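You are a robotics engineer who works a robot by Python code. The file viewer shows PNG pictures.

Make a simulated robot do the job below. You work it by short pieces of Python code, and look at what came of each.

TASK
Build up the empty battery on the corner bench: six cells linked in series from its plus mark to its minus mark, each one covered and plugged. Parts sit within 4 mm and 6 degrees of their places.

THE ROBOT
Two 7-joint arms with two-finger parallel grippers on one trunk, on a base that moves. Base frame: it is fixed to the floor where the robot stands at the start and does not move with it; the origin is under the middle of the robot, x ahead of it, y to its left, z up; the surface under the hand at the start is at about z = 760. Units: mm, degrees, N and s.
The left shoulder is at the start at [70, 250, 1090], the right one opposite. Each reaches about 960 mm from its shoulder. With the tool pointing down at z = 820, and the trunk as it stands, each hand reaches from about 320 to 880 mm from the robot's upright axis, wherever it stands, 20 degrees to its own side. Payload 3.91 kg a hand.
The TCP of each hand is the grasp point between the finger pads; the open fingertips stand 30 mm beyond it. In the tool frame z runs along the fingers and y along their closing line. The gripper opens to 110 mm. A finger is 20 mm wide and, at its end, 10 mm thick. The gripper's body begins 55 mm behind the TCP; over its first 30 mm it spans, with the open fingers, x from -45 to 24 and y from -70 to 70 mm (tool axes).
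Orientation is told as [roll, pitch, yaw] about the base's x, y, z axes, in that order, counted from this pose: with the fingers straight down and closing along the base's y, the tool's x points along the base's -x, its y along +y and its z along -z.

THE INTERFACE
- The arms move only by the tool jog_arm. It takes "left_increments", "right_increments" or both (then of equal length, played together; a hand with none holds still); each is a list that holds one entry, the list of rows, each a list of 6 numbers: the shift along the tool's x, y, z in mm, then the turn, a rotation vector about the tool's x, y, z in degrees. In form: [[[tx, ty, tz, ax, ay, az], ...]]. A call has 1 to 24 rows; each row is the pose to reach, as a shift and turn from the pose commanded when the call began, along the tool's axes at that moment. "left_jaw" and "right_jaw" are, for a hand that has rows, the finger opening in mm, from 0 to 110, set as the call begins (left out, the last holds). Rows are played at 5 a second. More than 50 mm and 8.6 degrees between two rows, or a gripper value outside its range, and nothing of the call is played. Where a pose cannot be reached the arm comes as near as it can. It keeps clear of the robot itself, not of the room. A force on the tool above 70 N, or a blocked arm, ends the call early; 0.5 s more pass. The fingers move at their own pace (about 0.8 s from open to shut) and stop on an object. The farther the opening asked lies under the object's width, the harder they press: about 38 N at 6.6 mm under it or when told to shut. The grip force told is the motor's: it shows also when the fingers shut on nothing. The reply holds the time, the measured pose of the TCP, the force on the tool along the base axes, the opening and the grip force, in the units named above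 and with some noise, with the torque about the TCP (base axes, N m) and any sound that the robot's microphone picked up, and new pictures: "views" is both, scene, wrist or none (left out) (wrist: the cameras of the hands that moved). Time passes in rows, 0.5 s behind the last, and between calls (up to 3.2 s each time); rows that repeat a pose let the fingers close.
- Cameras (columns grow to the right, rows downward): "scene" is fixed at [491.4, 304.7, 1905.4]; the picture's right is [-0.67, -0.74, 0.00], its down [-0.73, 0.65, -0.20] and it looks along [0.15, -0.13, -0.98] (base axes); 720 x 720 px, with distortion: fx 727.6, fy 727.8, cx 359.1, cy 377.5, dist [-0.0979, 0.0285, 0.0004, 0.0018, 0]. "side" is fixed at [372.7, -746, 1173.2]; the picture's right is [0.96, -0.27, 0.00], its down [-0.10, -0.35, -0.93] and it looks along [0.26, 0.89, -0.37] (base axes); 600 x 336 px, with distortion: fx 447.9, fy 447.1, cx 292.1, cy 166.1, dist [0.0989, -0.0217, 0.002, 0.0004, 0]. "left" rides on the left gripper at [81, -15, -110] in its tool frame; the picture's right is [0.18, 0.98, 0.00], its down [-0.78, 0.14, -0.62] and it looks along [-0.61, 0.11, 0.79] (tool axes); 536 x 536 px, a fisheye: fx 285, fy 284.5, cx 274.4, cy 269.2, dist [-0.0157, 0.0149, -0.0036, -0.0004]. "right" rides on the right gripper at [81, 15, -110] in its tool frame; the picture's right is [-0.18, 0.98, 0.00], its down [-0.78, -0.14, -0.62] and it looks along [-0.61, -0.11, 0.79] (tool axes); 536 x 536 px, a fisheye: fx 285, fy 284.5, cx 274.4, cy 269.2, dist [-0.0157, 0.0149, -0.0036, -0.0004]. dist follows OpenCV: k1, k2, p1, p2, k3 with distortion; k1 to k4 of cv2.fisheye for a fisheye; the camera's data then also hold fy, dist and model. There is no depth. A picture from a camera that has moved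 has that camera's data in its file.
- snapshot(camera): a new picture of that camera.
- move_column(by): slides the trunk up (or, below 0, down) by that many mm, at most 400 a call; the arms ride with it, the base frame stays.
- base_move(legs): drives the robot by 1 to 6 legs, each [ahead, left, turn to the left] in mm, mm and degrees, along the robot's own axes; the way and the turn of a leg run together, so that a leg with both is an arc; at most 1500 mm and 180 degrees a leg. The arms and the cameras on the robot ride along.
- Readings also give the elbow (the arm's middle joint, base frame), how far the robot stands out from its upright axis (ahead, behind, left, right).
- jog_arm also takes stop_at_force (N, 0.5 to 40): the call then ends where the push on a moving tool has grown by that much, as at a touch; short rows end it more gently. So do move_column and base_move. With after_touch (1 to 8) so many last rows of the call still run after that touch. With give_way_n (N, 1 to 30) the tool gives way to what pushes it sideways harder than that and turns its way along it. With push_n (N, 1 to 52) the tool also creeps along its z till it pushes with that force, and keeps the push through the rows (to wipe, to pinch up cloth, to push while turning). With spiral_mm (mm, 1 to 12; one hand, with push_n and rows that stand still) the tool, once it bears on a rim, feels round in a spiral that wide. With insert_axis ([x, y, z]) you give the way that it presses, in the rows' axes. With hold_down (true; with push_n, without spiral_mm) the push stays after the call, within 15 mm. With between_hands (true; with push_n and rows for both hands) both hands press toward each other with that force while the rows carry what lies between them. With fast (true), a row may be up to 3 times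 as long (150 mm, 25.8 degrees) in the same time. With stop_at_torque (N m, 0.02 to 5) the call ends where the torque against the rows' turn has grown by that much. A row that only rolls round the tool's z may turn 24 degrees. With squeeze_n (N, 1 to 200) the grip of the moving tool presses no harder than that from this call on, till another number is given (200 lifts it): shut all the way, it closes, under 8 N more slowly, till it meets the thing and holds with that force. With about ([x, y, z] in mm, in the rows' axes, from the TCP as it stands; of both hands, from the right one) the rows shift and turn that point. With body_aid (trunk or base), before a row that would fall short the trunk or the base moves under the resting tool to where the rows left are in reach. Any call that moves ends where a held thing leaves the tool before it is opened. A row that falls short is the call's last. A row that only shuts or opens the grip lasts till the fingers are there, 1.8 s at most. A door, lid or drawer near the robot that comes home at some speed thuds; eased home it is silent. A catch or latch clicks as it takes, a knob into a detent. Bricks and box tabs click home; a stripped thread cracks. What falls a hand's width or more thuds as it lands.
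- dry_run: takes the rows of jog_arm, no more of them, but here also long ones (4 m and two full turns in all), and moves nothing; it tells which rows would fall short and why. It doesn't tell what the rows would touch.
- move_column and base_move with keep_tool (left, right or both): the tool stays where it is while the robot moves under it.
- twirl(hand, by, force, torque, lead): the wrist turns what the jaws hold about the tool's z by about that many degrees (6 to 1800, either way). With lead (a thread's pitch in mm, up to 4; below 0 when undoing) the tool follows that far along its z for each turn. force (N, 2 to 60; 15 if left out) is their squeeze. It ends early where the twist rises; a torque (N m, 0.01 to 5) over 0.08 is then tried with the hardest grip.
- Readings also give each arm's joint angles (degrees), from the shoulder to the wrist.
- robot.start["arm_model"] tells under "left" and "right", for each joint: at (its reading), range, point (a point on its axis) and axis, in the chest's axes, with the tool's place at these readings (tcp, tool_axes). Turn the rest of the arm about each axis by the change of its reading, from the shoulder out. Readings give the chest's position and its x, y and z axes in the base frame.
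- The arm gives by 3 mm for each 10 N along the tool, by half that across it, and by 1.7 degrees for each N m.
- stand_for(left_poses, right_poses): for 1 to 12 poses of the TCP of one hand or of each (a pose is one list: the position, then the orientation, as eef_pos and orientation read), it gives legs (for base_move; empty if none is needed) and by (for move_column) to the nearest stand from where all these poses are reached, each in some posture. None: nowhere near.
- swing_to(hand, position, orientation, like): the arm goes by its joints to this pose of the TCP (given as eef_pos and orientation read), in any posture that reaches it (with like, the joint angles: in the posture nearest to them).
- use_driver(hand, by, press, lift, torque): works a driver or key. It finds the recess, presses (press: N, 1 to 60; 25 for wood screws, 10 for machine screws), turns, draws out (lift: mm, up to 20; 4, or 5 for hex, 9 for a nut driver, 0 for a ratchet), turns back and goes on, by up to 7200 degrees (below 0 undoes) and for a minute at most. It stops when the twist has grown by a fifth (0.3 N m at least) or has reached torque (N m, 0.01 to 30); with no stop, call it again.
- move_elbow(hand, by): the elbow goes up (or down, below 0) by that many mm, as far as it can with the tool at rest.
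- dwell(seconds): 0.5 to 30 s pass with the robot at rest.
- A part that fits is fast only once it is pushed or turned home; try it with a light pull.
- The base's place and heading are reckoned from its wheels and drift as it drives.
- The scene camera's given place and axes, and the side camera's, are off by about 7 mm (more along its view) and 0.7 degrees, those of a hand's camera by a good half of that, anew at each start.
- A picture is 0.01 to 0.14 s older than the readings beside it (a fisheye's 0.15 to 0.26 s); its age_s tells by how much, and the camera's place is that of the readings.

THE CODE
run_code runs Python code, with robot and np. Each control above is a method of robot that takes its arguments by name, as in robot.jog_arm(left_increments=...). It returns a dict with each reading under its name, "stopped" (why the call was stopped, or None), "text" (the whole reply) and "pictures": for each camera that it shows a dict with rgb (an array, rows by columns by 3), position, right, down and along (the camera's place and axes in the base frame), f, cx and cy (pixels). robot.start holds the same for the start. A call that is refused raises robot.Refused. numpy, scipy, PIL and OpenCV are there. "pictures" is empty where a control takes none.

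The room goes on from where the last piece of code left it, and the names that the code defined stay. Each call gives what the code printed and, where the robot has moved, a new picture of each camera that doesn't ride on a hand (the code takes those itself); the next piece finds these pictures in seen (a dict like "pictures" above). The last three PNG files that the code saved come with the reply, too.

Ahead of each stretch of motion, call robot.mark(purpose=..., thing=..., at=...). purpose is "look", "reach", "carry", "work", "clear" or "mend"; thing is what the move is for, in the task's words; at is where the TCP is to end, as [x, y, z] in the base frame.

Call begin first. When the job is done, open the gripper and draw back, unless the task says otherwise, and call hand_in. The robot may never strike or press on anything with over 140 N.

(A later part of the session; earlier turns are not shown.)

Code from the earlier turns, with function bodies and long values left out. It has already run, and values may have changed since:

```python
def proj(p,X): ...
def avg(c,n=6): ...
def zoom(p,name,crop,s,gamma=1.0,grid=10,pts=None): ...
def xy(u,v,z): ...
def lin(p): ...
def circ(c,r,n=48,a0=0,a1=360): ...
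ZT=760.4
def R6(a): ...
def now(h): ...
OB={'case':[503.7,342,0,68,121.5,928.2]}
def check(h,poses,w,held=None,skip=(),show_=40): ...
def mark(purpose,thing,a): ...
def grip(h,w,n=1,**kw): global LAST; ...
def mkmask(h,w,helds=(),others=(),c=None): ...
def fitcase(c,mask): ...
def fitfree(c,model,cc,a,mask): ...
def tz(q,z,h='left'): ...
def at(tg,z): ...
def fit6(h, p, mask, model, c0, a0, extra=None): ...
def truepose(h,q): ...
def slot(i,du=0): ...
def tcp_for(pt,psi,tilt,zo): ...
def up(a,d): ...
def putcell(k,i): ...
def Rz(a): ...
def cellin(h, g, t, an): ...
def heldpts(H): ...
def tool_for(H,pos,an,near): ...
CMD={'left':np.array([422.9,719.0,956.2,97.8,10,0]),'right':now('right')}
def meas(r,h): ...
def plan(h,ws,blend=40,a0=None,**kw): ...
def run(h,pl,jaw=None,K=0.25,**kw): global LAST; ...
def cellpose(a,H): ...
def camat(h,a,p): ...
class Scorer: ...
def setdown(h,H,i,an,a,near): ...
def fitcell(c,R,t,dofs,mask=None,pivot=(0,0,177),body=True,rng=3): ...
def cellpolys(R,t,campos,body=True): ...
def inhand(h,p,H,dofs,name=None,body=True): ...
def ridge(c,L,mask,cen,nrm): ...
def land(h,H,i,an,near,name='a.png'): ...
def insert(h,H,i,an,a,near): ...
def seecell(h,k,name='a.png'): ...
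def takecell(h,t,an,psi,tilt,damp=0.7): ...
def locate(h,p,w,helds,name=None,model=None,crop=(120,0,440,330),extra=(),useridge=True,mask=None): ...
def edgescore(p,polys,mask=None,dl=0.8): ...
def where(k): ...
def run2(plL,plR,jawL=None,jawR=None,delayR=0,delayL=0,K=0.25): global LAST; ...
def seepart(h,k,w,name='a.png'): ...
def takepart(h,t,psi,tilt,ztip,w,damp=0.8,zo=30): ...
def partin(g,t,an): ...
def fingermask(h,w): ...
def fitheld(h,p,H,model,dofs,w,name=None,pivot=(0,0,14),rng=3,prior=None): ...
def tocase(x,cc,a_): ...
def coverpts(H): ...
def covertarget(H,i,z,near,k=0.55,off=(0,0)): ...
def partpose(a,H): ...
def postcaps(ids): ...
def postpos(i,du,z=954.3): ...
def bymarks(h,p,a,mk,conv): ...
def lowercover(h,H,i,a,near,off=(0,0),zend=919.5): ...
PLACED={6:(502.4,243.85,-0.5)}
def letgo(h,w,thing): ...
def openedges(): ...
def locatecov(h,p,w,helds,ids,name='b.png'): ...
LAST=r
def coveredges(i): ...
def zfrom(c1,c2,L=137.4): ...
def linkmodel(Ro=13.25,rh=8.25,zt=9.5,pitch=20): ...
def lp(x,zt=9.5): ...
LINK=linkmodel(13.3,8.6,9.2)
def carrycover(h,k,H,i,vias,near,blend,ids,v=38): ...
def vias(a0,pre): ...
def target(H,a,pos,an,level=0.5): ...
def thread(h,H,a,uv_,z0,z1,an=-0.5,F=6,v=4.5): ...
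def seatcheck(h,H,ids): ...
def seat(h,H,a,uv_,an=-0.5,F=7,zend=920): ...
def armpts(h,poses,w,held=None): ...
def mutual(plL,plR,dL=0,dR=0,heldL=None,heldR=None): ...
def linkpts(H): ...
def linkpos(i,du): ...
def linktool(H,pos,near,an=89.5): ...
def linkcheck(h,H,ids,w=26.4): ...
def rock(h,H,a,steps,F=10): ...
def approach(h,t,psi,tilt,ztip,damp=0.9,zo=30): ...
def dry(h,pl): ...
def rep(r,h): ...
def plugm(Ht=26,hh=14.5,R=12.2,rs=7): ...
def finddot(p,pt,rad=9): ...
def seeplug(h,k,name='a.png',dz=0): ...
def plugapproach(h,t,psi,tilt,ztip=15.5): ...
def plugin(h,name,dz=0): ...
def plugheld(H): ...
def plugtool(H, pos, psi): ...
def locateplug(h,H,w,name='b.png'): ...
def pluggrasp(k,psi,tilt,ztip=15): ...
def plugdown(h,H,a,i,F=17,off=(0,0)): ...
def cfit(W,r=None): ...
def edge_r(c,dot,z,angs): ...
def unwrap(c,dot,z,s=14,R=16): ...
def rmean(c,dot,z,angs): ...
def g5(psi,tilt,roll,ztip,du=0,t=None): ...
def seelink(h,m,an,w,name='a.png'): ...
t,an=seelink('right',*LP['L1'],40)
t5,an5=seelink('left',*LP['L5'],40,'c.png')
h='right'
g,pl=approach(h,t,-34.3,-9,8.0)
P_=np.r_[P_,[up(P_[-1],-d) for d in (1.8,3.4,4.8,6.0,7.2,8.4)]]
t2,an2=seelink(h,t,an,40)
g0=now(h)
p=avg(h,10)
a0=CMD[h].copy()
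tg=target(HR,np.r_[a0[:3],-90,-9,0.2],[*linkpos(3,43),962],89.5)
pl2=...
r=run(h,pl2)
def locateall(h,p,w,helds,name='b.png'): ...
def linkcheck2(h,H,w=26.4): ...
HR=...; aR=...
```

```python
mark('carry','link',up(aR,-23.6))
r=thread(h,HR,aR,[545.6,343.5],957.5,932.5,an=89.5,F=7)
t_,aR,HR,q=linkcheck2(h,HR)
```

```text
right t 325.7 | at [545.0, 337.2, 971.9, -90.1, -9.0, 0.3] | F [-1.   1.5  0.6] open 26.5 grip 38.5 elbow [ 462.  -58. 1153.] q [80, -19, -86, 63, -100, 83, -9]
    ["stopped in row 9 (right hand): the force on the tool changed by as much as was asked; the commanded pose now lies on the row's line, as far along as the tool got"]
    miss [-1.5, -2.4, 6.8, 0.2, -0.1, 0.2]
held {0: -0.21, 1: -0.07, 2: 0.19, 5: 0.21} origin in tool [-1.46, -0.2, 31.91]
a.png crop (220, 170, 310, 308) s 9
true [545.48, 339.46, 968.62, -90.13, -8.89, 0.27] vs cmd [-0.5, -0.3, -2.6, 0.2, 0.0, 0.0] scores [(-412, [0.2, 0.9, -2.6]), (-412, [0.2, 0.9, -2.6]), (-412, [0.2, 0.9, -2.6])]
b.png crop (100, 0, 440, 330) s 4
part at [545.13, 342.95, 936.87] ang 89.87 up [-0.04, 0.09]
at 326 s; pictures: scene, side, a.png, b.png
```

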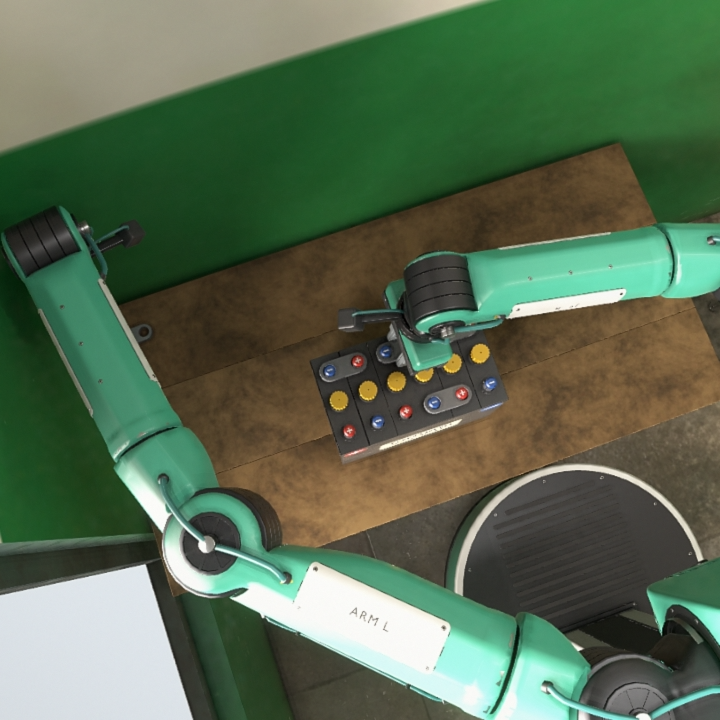

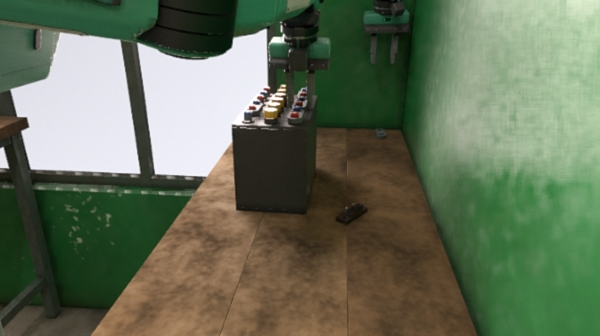

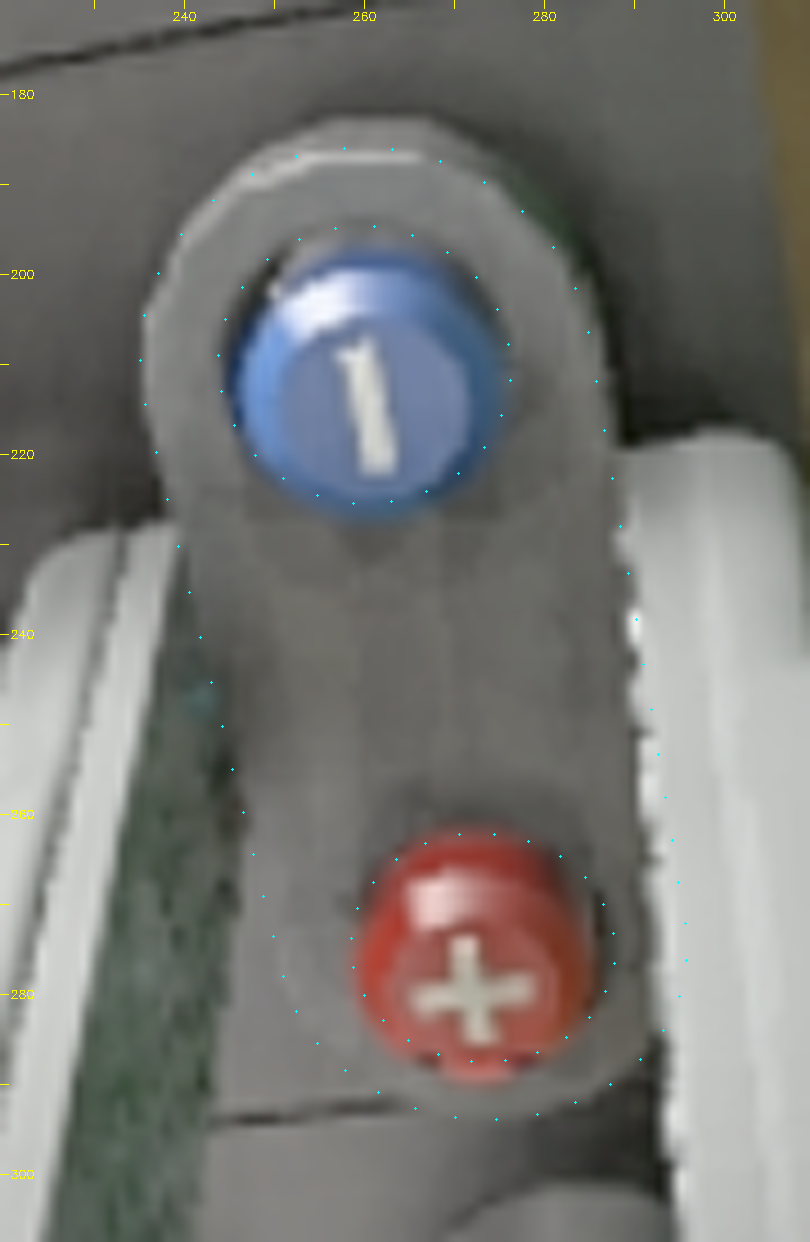

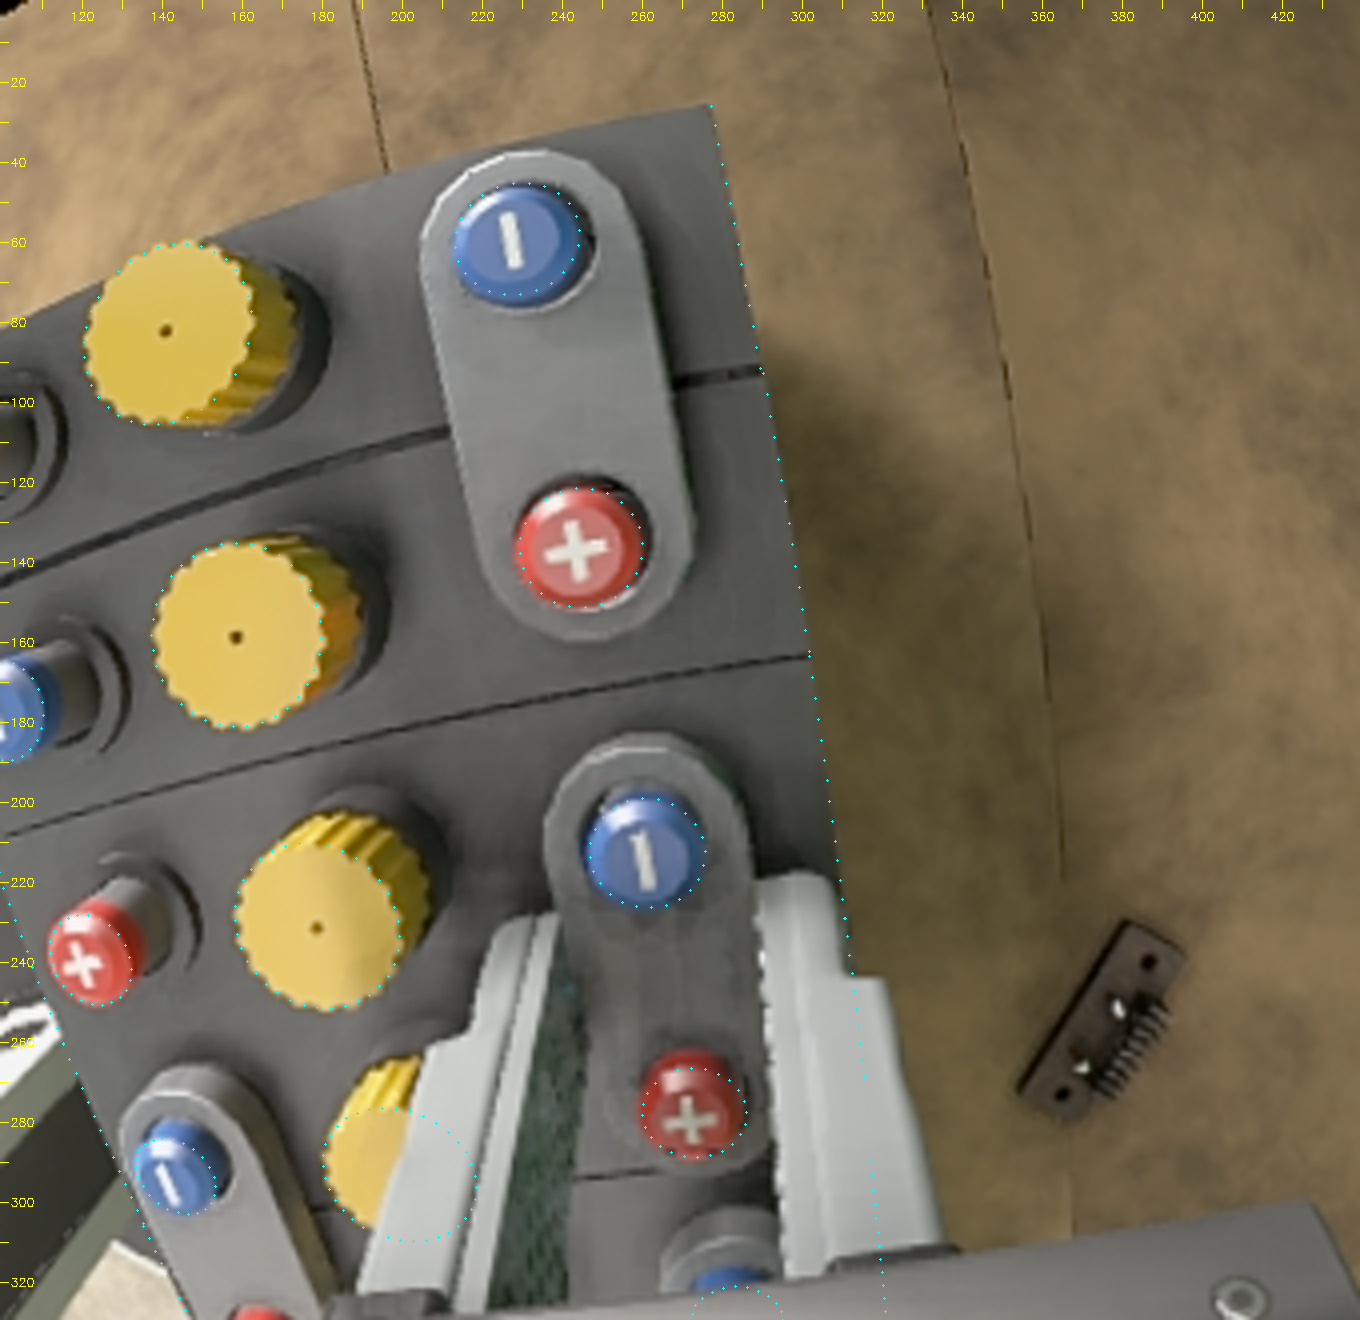

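```python
OB['lk34']=np.array([545.3,343.2,0,13.3,33.3,946]); h='right'; CMD[h]=aR.copy()
park=np.r_[480,-90,1050,-70,0,0]
plR=plan(h,[up(aR,50),park],blend=[24],a0=aR); plR=(plR[0],np.r_[aR[None],plR[1]])
check(h,plR[1],34,skip=('Ep','Bp','lk34'),show_=30); dry(h,plR)
mark('clear','link',park)
r=run(h,plR,34)
print(now('left').round(1),CMD['left'].round(1),LAST['chest position'] if 'chest position' in LAST else '')
pl_=avg('left',12); cl=camat('left',now('left'),pl_)
zoom(pl_,'b.png',(190,60,330,240),7,0.5,pts=proj(cl,np.array([xy(809,v,ZT) for v in (650,700,750,789)]+[xy(u,789,ZT) for u in (700,750)]+[xy(809,789,z) for z in (800,850)])))
```

```text
right 16 rows; ik err 0.0 q end [ 84.  41. -80. 124. -90.  97. -28.] j4 61..124 j6 max 97 j7 -28..-8 elbow [ 408. -451. 1194.]
  near: {'fing/pl3': 4, 'fing/pl4': 4, 'fing/case': 5}
dry: every row is in reach
right t 329.4 | at [479.1, -93.6, 1050.8, -69.9, 0.1, 0.0] | F [-0.2  1.1  0.5] open 34.5 grip 0.1 elbow [ 409. -456. 1193.] q [84, 41, -80, 125, -90, 98, -28]
    miss [-1.2, -2.8, 0.8, 0.0, 0.0, 0.0]
[728.6 722.9 996.9  92.6   7.7   1.2] [727.5 722.6 997.7  92.9   7.9   1.1] [47.5, 31.4, 1216.6]
at 329 s; pictures: scene, side, b.png
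```

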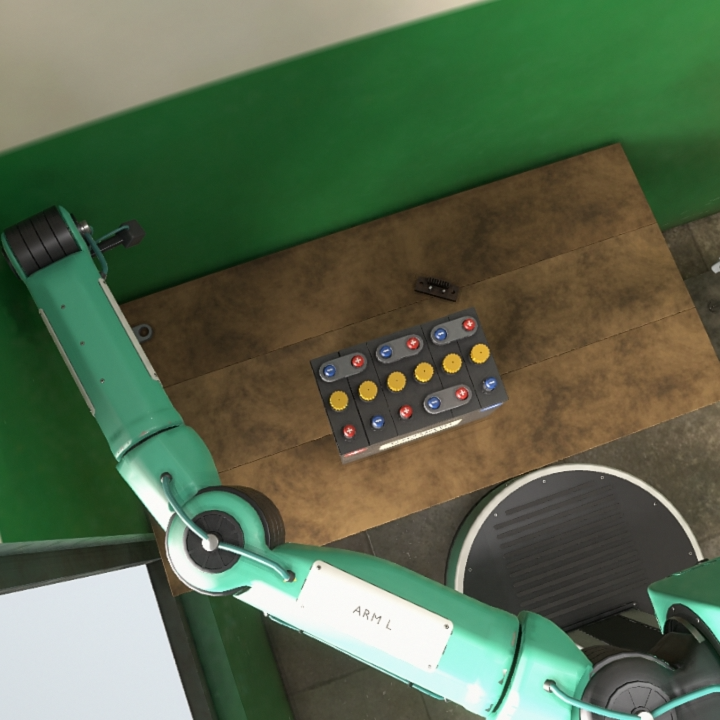

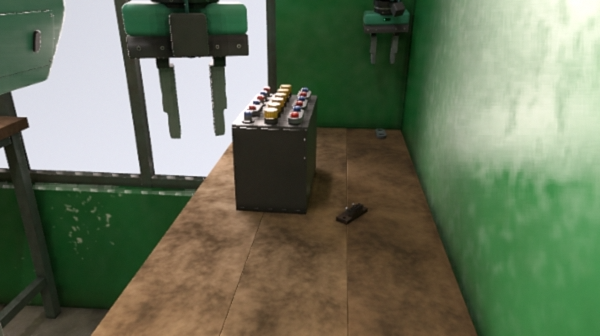

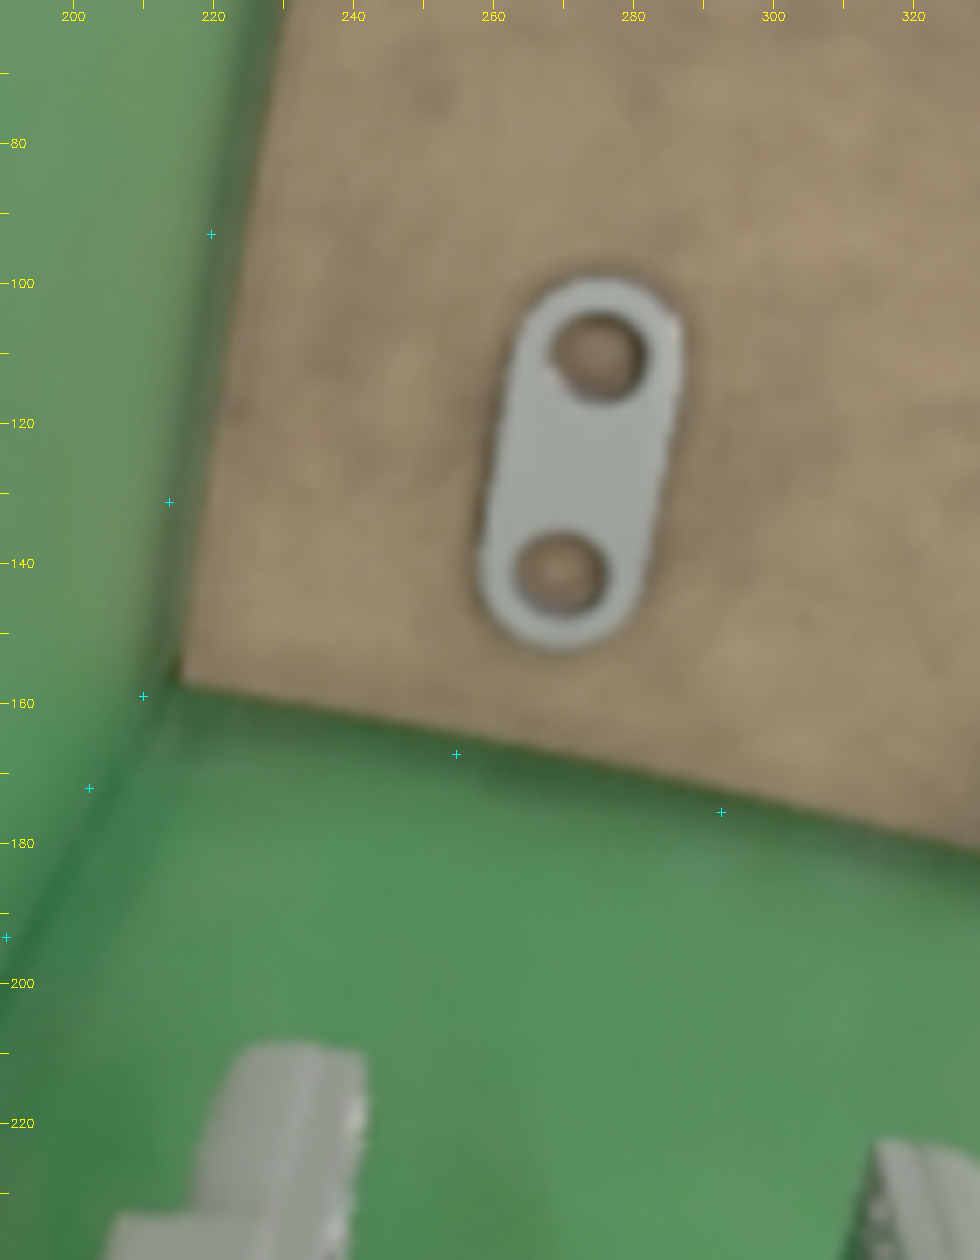

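```python
h='left'; gL=g5(93.5,8,1,2.2,-1.5,t=t5); mark('reach','link',gL)
r=robot.move_column(by=-160); LAST=r
for k in CMD: CMD[k][2]-=160
rep(r,'left'); rep(r,'right'); print(r['chest position'])
t,an=seelink(h,t5,an5,40)
```

```text
left t 332.1 | at [728.4, 721.8, 838.2, 92.6, 7.7, 1.3] | F [ 0.6 -0.5  0.8] open 40.0 grip 0.0 elbow [ 365.  596. 1038.] q [84, 51, -82, 38, -102, 86, -100]
right t 332.1 | at [476.6, -93.6, 893.4, -70.1, 0.1, 0.0] | F [-0.6 -0.8  0.3] open 34.5 grip 0.1 elbow [ 404. -454. 1035.] q [85, 41, -80, 125, -90, 97, -28]
[48.1, 31.2, 1060.0]
at [739.96, 725.92, 760.4] ang -86.17 free [739.95, 726.02, 760.23] ang -86.18 now [728.4, 721.8, 838.2, 92.6, 7.7, 1.3] now-cmd [0.8, -0.8, 0.5, -0.3, -0.2, 0.2]
a.png crop (224, 132, 301, 245) s 10
at 332 s; pictures: scene, side, a.png
```

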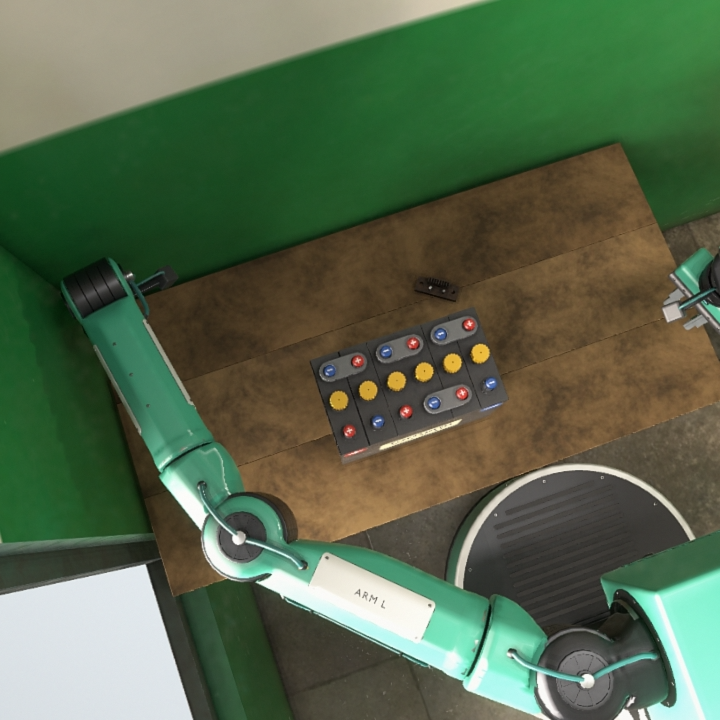

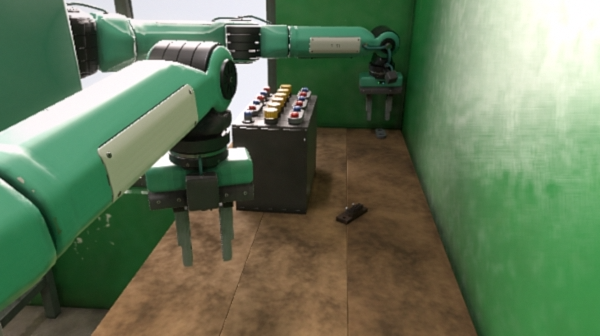

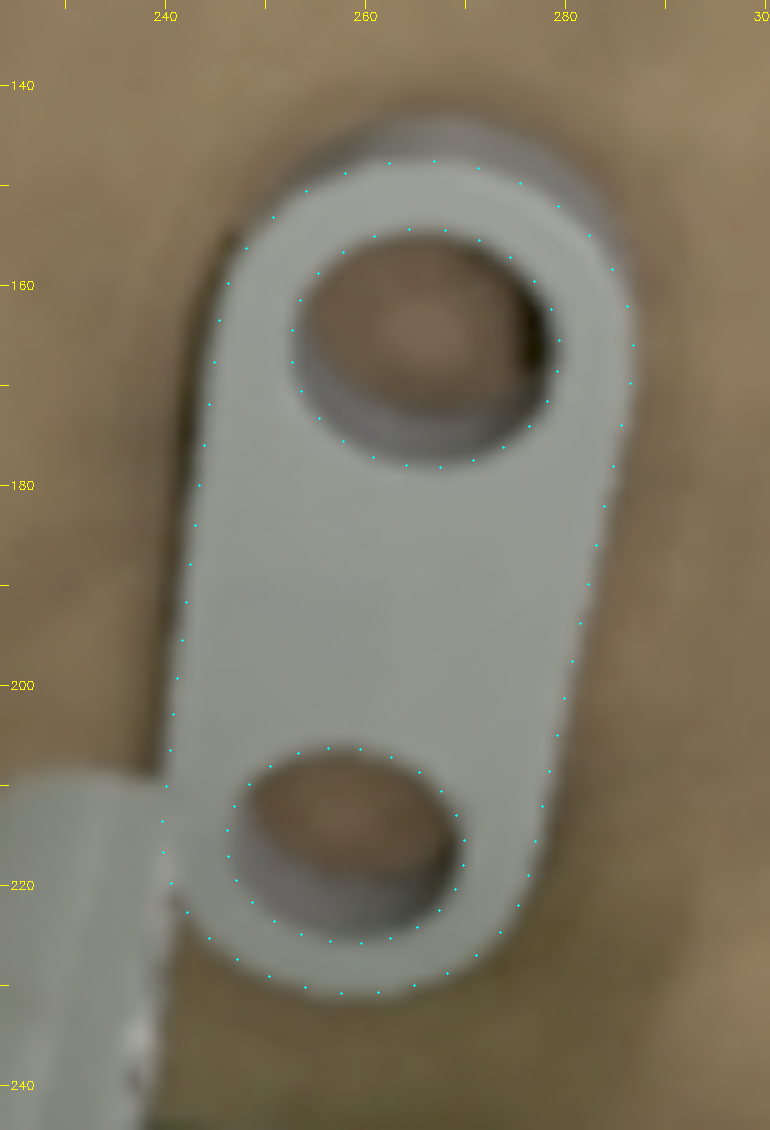

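```python
a_n=now(h); g=g5(93.6,8,0.6,8.0,-2.0,t=t); d=g-a_n; d[4:]=g[4:]-a_n[4:]; a0=CMD[h].copy(); e=a0+d
a0,P_=plan(h,[np.r_[e[:2],e[2]+14,e[3:]],e],blend=[10],ramp=2.5,v=14); P_=P_[:-1]
P_=np.r_[P_,[up(P_[-1],-d_) for d_ in (1.8,3.4,4.8,6.0,7.2,8.4,9.6)]]; print(P_[:,:3].round(1).tolist())
check(h,P_+(a_n-a0),40,show_=40); dry(h,(a0,P_))
```

```text
[[728.3, 722.6, 835.5], [730.8, 722.6, 828.8], [734.6, 722.6, 818.2], [736.8, 722.6, 807.1], [737.1, 722.6, 800.0], [737.1, 722.6, 797.8], [737.1, 722.6, 796.0], [737.1, 722.6, 794.4], [737.1, 722.6, 793.0], [737.1, 722.6, 791.8], [737.1, 722.6, 790.6], [737.1, 722.6, 789.4], [737.1, 722.6, 788.2]]
left 13 rows; ik err 0.0 q end [  80.   45.  -82.   28. -102.   82. -103.] j4 28..36 j6 max 86 j7 -103..-101 elbow [ 393.  565. 1014.]
  near: {'fing/table': -3, 'body/back': 13, 'wrist/back': 23, 'cam/back': 28, 'body/left': 29, 'wrist/left': 30, 'fing/back': 35}
dry: every row is in reach
at 332 s; pictures: scene, side
```

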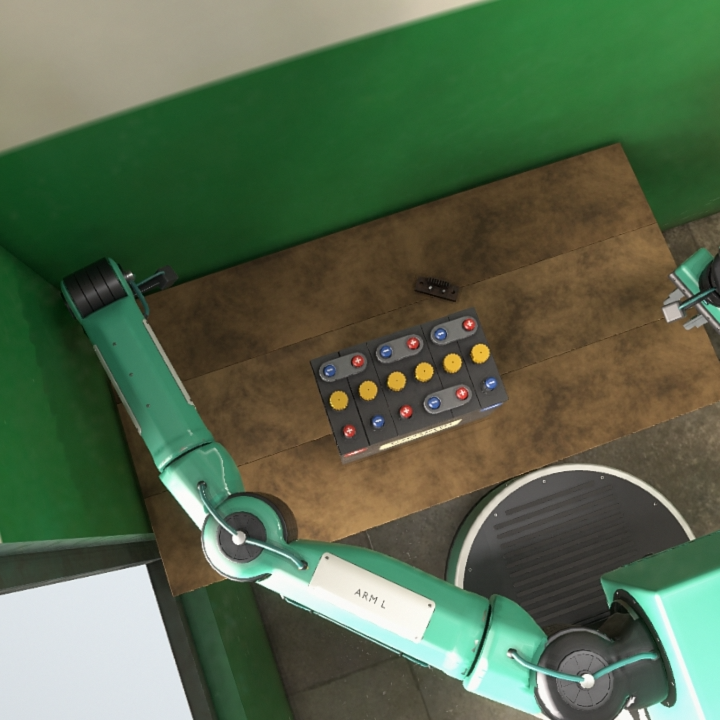

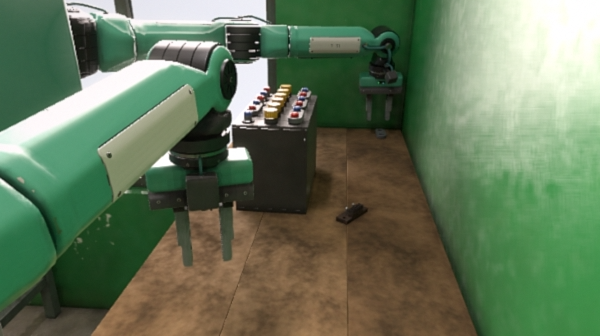

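```python
mark('reach','link',up(g,-6))
r=run(h,(a0,P_),40,K=0,stop_at_force=3)
t2,an2=seelink(h,t,an,40)
```

```text
left t 335.7 | at [738.1, 721.2, 790.9, 93.6, 8.0, 0.6] | F [-0.7 -1.7  1. ] open 39.9 grip 0.5 elbow [ 387.  572. 1017.] q [81, 47, -82, 30, -102, 82, -102]
    ["stopped in row 12 (left hand): the force on the tool changed by as much as was asked; the commanded pose now lies on the row's line, as far along as the tool got"]
    miss [1.9, -1.4, 3.0, -0.3, -0.2, 0.3]
at [740.52, 724.14, 760.4] ang -86.03 free [740.3, 725.02, 759.1] ang -85.99 now [738.1, 721.2, 790.9, 93.6, 8.0, 0.6] now-cmd [1.0, -1.5, -0.4, -0.3, -0.2, 0.3]
a.png crop (228, 169, 319, 292) s 10
at 336 s; pictures: scene, side, a.png
```

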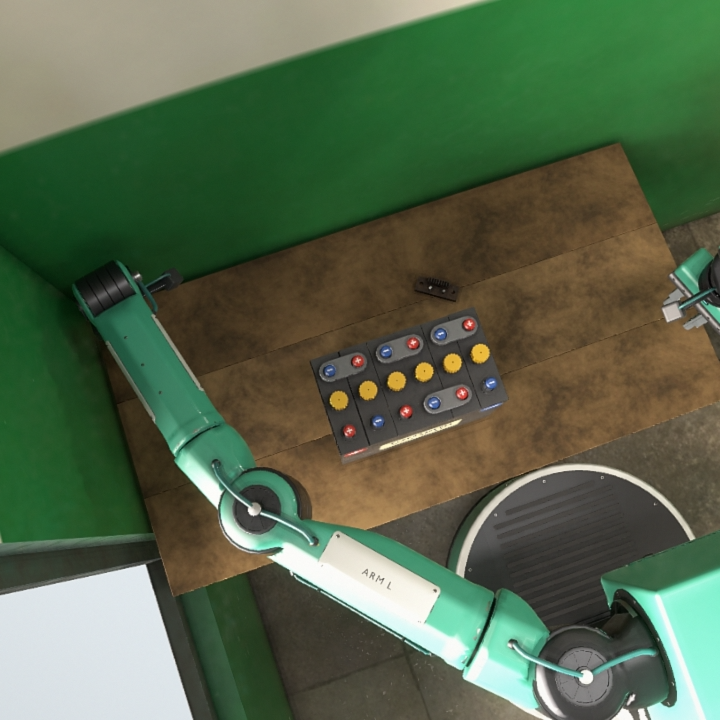

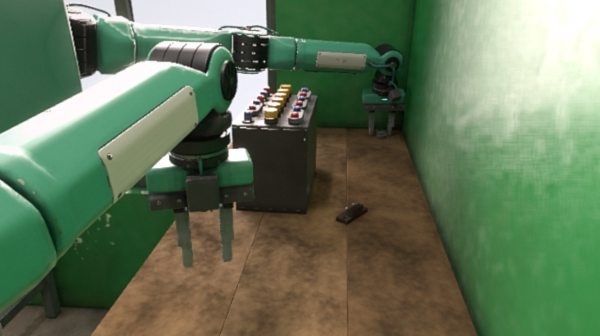

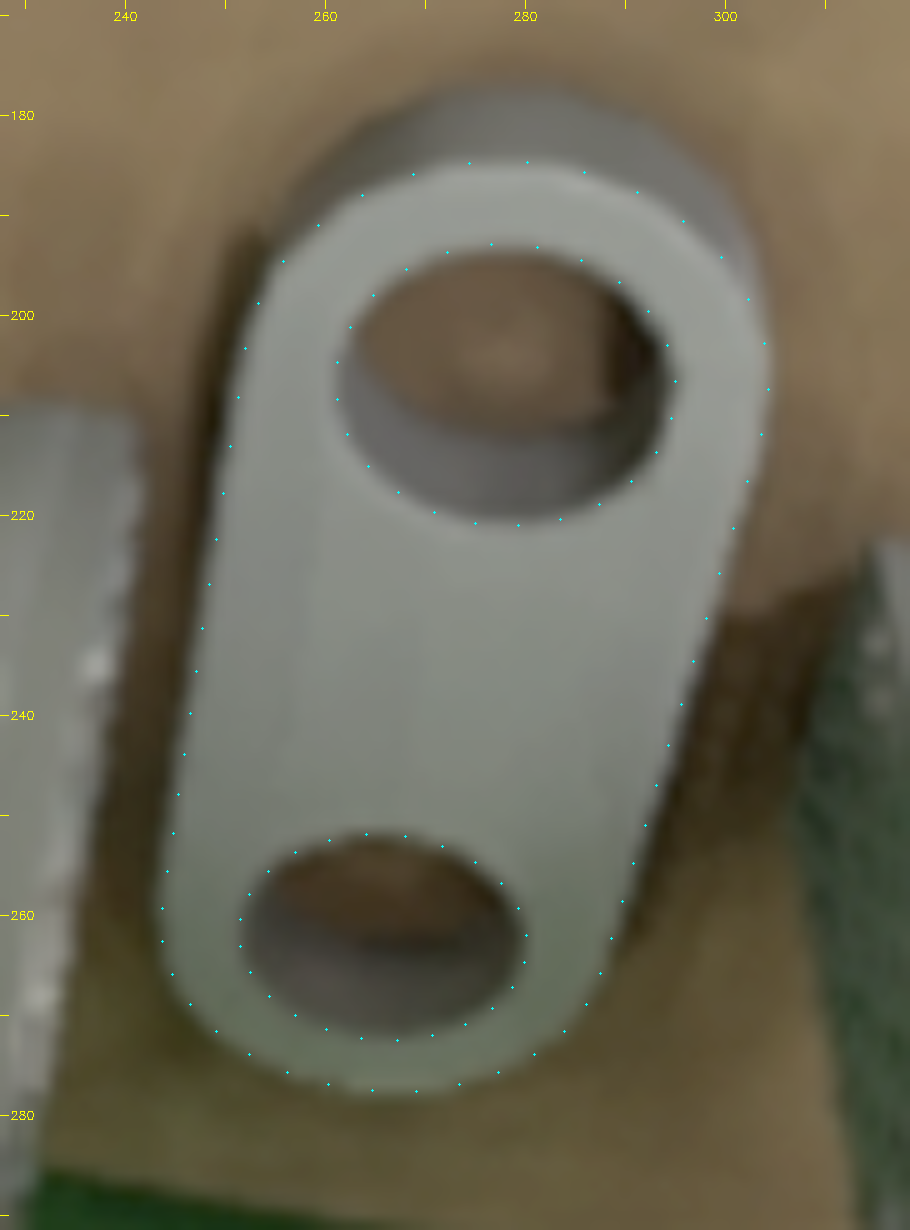

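```python
g0=now(h); Rg=R6(g0); HL=(Rg.T@Rz(an2-23.3),(xy(*t2)-xy(*g0[:3]))@Rg); print(HL[1]); HL[1][1]=0
r=grip(h,0)
p=avg(h,10); HL=fitheld(h,p,HL,LINK,[0,1,2,5],26.4,'a.png',pivot=(0,0,5),rng=1.5,prior=[0,0,1.0,0,0,0])
a0=CMD[h].copy(); tg=target(HL,np.r_[a0[:3],90,8,0.6],[*linkpos(2,-43),962],89.5); print(tg)
pl2=plan(h,[a0+[-6,-2,42,0,0,0],np.r_[620,640,860,92,8,0.6],np.r_[520,560,1022,91,8,0.6],up(tg,25),tg],blend=[20,60,70,18],ramp=3.5,v=38)
print(len(pl2[1])); check(h,pl2[1],27,held=linkpts(HL)[0],show_=40); dry(h,(pl2[0],np.r_[pl2[1],[up(tg,-28)]][-24:])); print(pl2[1].round(0))
mutual(pl2,(CMD['right'],CMD['right'][None]))
```

```text
[ 0.7 -2.1 32. ]
left t 336.3 | at [738.1, 723.5, 791.1, 93.6, 7.9, 0.4] | F [-1.3 -0.   1.4] open 26.1 grip 38.1 elbow [ 386.  570. 1019.] q [81, 46, -82, 29, -102, 83, -102]
    ['left_mean force: [-1.13, -0.02, 2.13]']
held {0: 0.3, 1: -0.05, 2: 0.07, 5: -0.54} origin in tool [1.02, 0.04, 31.89]
a.png crop (232, 170, 323, 292) s 10
[459.7 380.2 993.7  89.7   8.    0.6]
20
left 20 rows; ik err 0.0 q end [ 95.  68. -74. 127. -81. 112. -30.] j4 29..127 j6 max 115 j7 -102..-30 elbow [ 271.  657. 1080.]
  near: {'held/table': 4, 'fing/table': 5, 'held/Ep': 7, 'held/Fp': 7, 'fing/pl3': 8, 'fing/Ep': 9, 'fing/pl2': 10, 'fing/Fp': 11, 'body/back': 14, 'held/pl2': 17, 'held/pl3': 18, 'held/Bp': 19, 'held/Dp': 21, 'held/lk45': 21, 'held/pl4': 22, 'held/pl1': 23, 'wrist/back': 24, 'cam/back': 28, 'body/left': 28, 'held/left': 29, 'held/case': 29, 'fing/case': 30, 'elbow/left': 30, 'fing/pl1': 30, 'wrist/left': 31, 'fing/Dp': 34, 'fing/pl4': 39}
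dry: every row is in reach
[[ 736.  722.  797.   94.    8.    0.]
 [ 734.  722.  812.   94.    8.    0.]
 [ 723.  715.  834.   94.    8.    0.]
 [ 695.  694.  842.   93.    8.    0.]
 [ 665.  673.  849.   93.    8.    0.]
 [ 637.  652.  861.   92.    8.    1.]
 [ 612.  633.  880.   92.    8.    1.]
 [ 591.  617.  907.   92.    8.    1.]
 [ 573.  603.  936.   92.    8.    1.]
 [ 555.  588.  965.   91.    8.    1.]
 [ 537.  571.  992.   91.    8.    1.]
 [ 520.  544. 1011.   91.    8.    1.]
 [ 504.  512. 1020.   91.    8.    1.]
 [ 492.  477. 1020.   90.    8.    1.]
 [ 480.  442. 1020.   90.    8.    1.]
 [ 469.  408. 1019.   90.    8.    1.]
 [ 461.  384. 1014.   90.    8.    1.]
 [ 460.  380.  999.   90.    8.    1.]
 [ 460.  380.  994.   90.    8.    1.]
 [ 460.  380.  994.   90.    8.    1.]]
between arms [466, 469, 477, 501, 538, 547, 518, 492, 471, 454, 439, 423, 398, 367, 333, 298, 266, 241, 233, 232, 232]
at 336 s; pictures: scene, side, a.png
```

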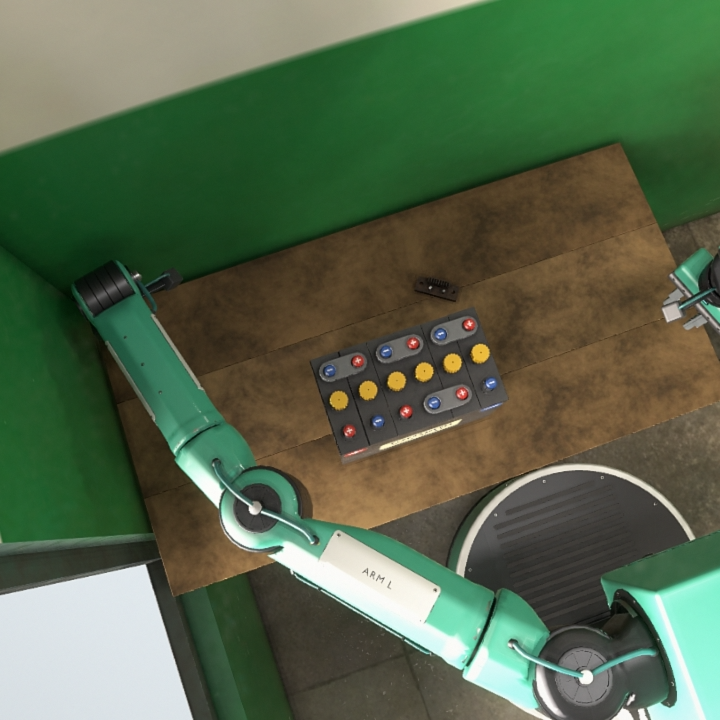

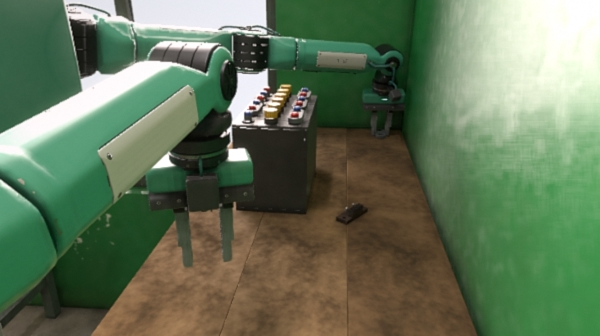

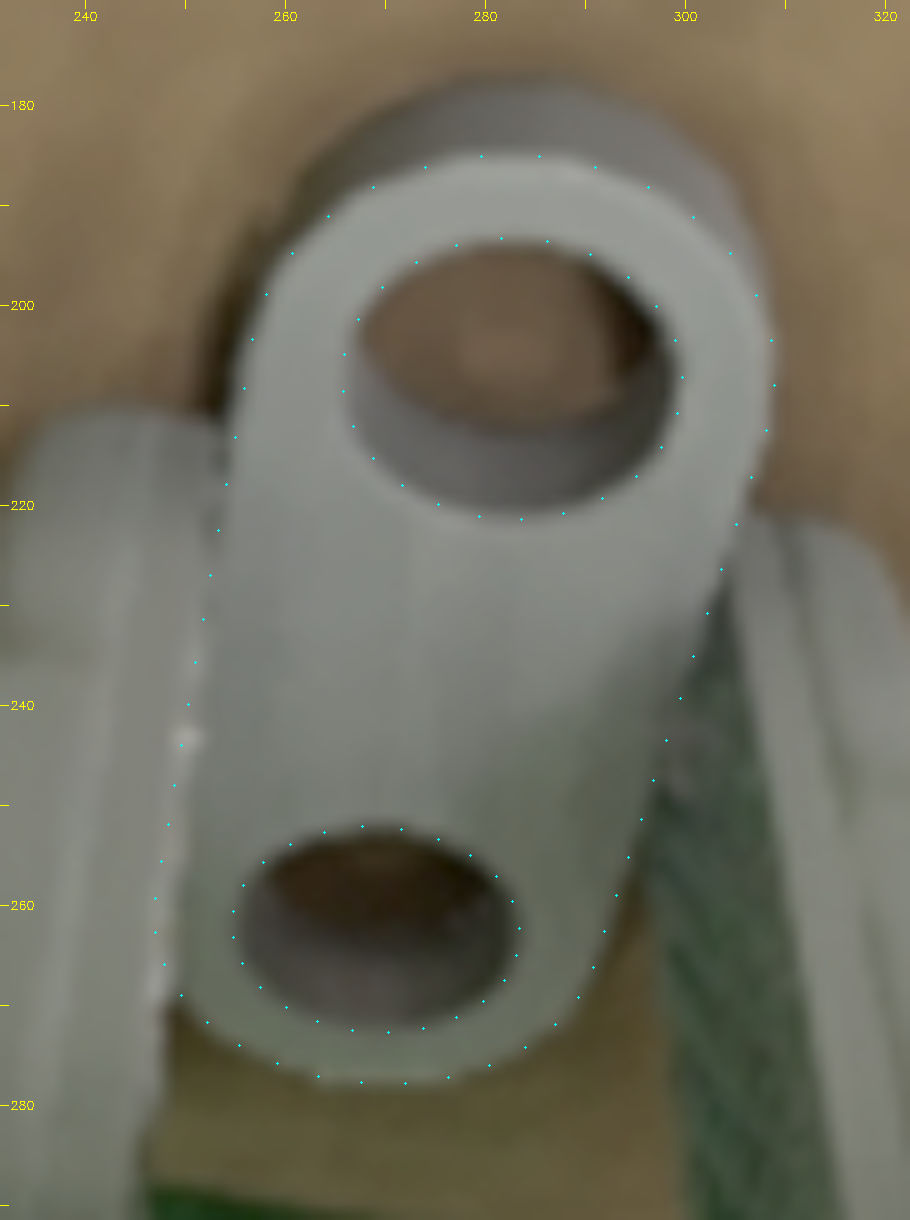

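```python
pl2=plan(h,[a0+[-6,-2,42,0,0,0],np.r_[620,640,860,92,7,0.6],np.r_[520,565,1016,91,4,0.6],up(tg,20),tg],blend=[20,60,70,16],ramp=3.5,v=38)
check(h,pl2[1],27,held=linkpts(HL)[0],show_=20); rr=dry(h,pl2)
mark('carry','link',tg)
r=run(h,pl2)
if not r['stopped']: t_,aL,HL,q=linkcheck2(h,HL); print(linkpos(2,-43))
```

```text
left 20 rows; ik err 0.0 q end [ 95.  68. -74. 127. -81. 112. -30.] j4 29..127 j6 max 114 j7 -102..-30 elbow [ 271.  657. 1080.]
  near: {'held/table': 4, 'fing/table': 5, 'held/Ep': 7, 'held/Fp': 7, 'fing/pl3': 8, 'fing/Ep': 9, 'fing/pl2': 10, 'fing/Fp': 11, 'body/back': 14, 'held/pl2': 17, 'held/pl3': 18, 'held/Bp': 19}
dry: every row is in reach
left t 341.0 | at [458.7, 382.2, 994.2, 89.2, 7.6, 0.6] | F [ 0.1  0.3 -0.6] open 26.1 grip 38.5 elbow [ 263.  661. 1090.] q [97, 68, -77, 127, -80, 110, -31]
    miss [-0.7, 1.4, 0.3, -0.4, -0.4, 0.1]
held {0: -0.47, 1: -0.08, 2: -0.31, 5: 0.14} origin in tool [0.6, 0.12, 32.27]
a.png crop (232, 170, 323, 292) s 10
true [459.99, 381.19, 992.14, 89.21, 7.6, 0.6] vs cmd [0.4, 0.7, -1.7, -0.4, -0.3, -0.0] scores [(-455, [0.7, 0.2, -1.7]), (-455, [0.7, 0.2, -1.8]), (-382, [1.3, 1.8, 2.9])]
b.png crop (100, 0, 440, 330) s 4
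part at [460.25, 384.85, 960.08] ang -90.81 up [0.03, 0.39]
[460.1 383.6]
at 341 s; pictures: scene, side, a.png, b.png
```

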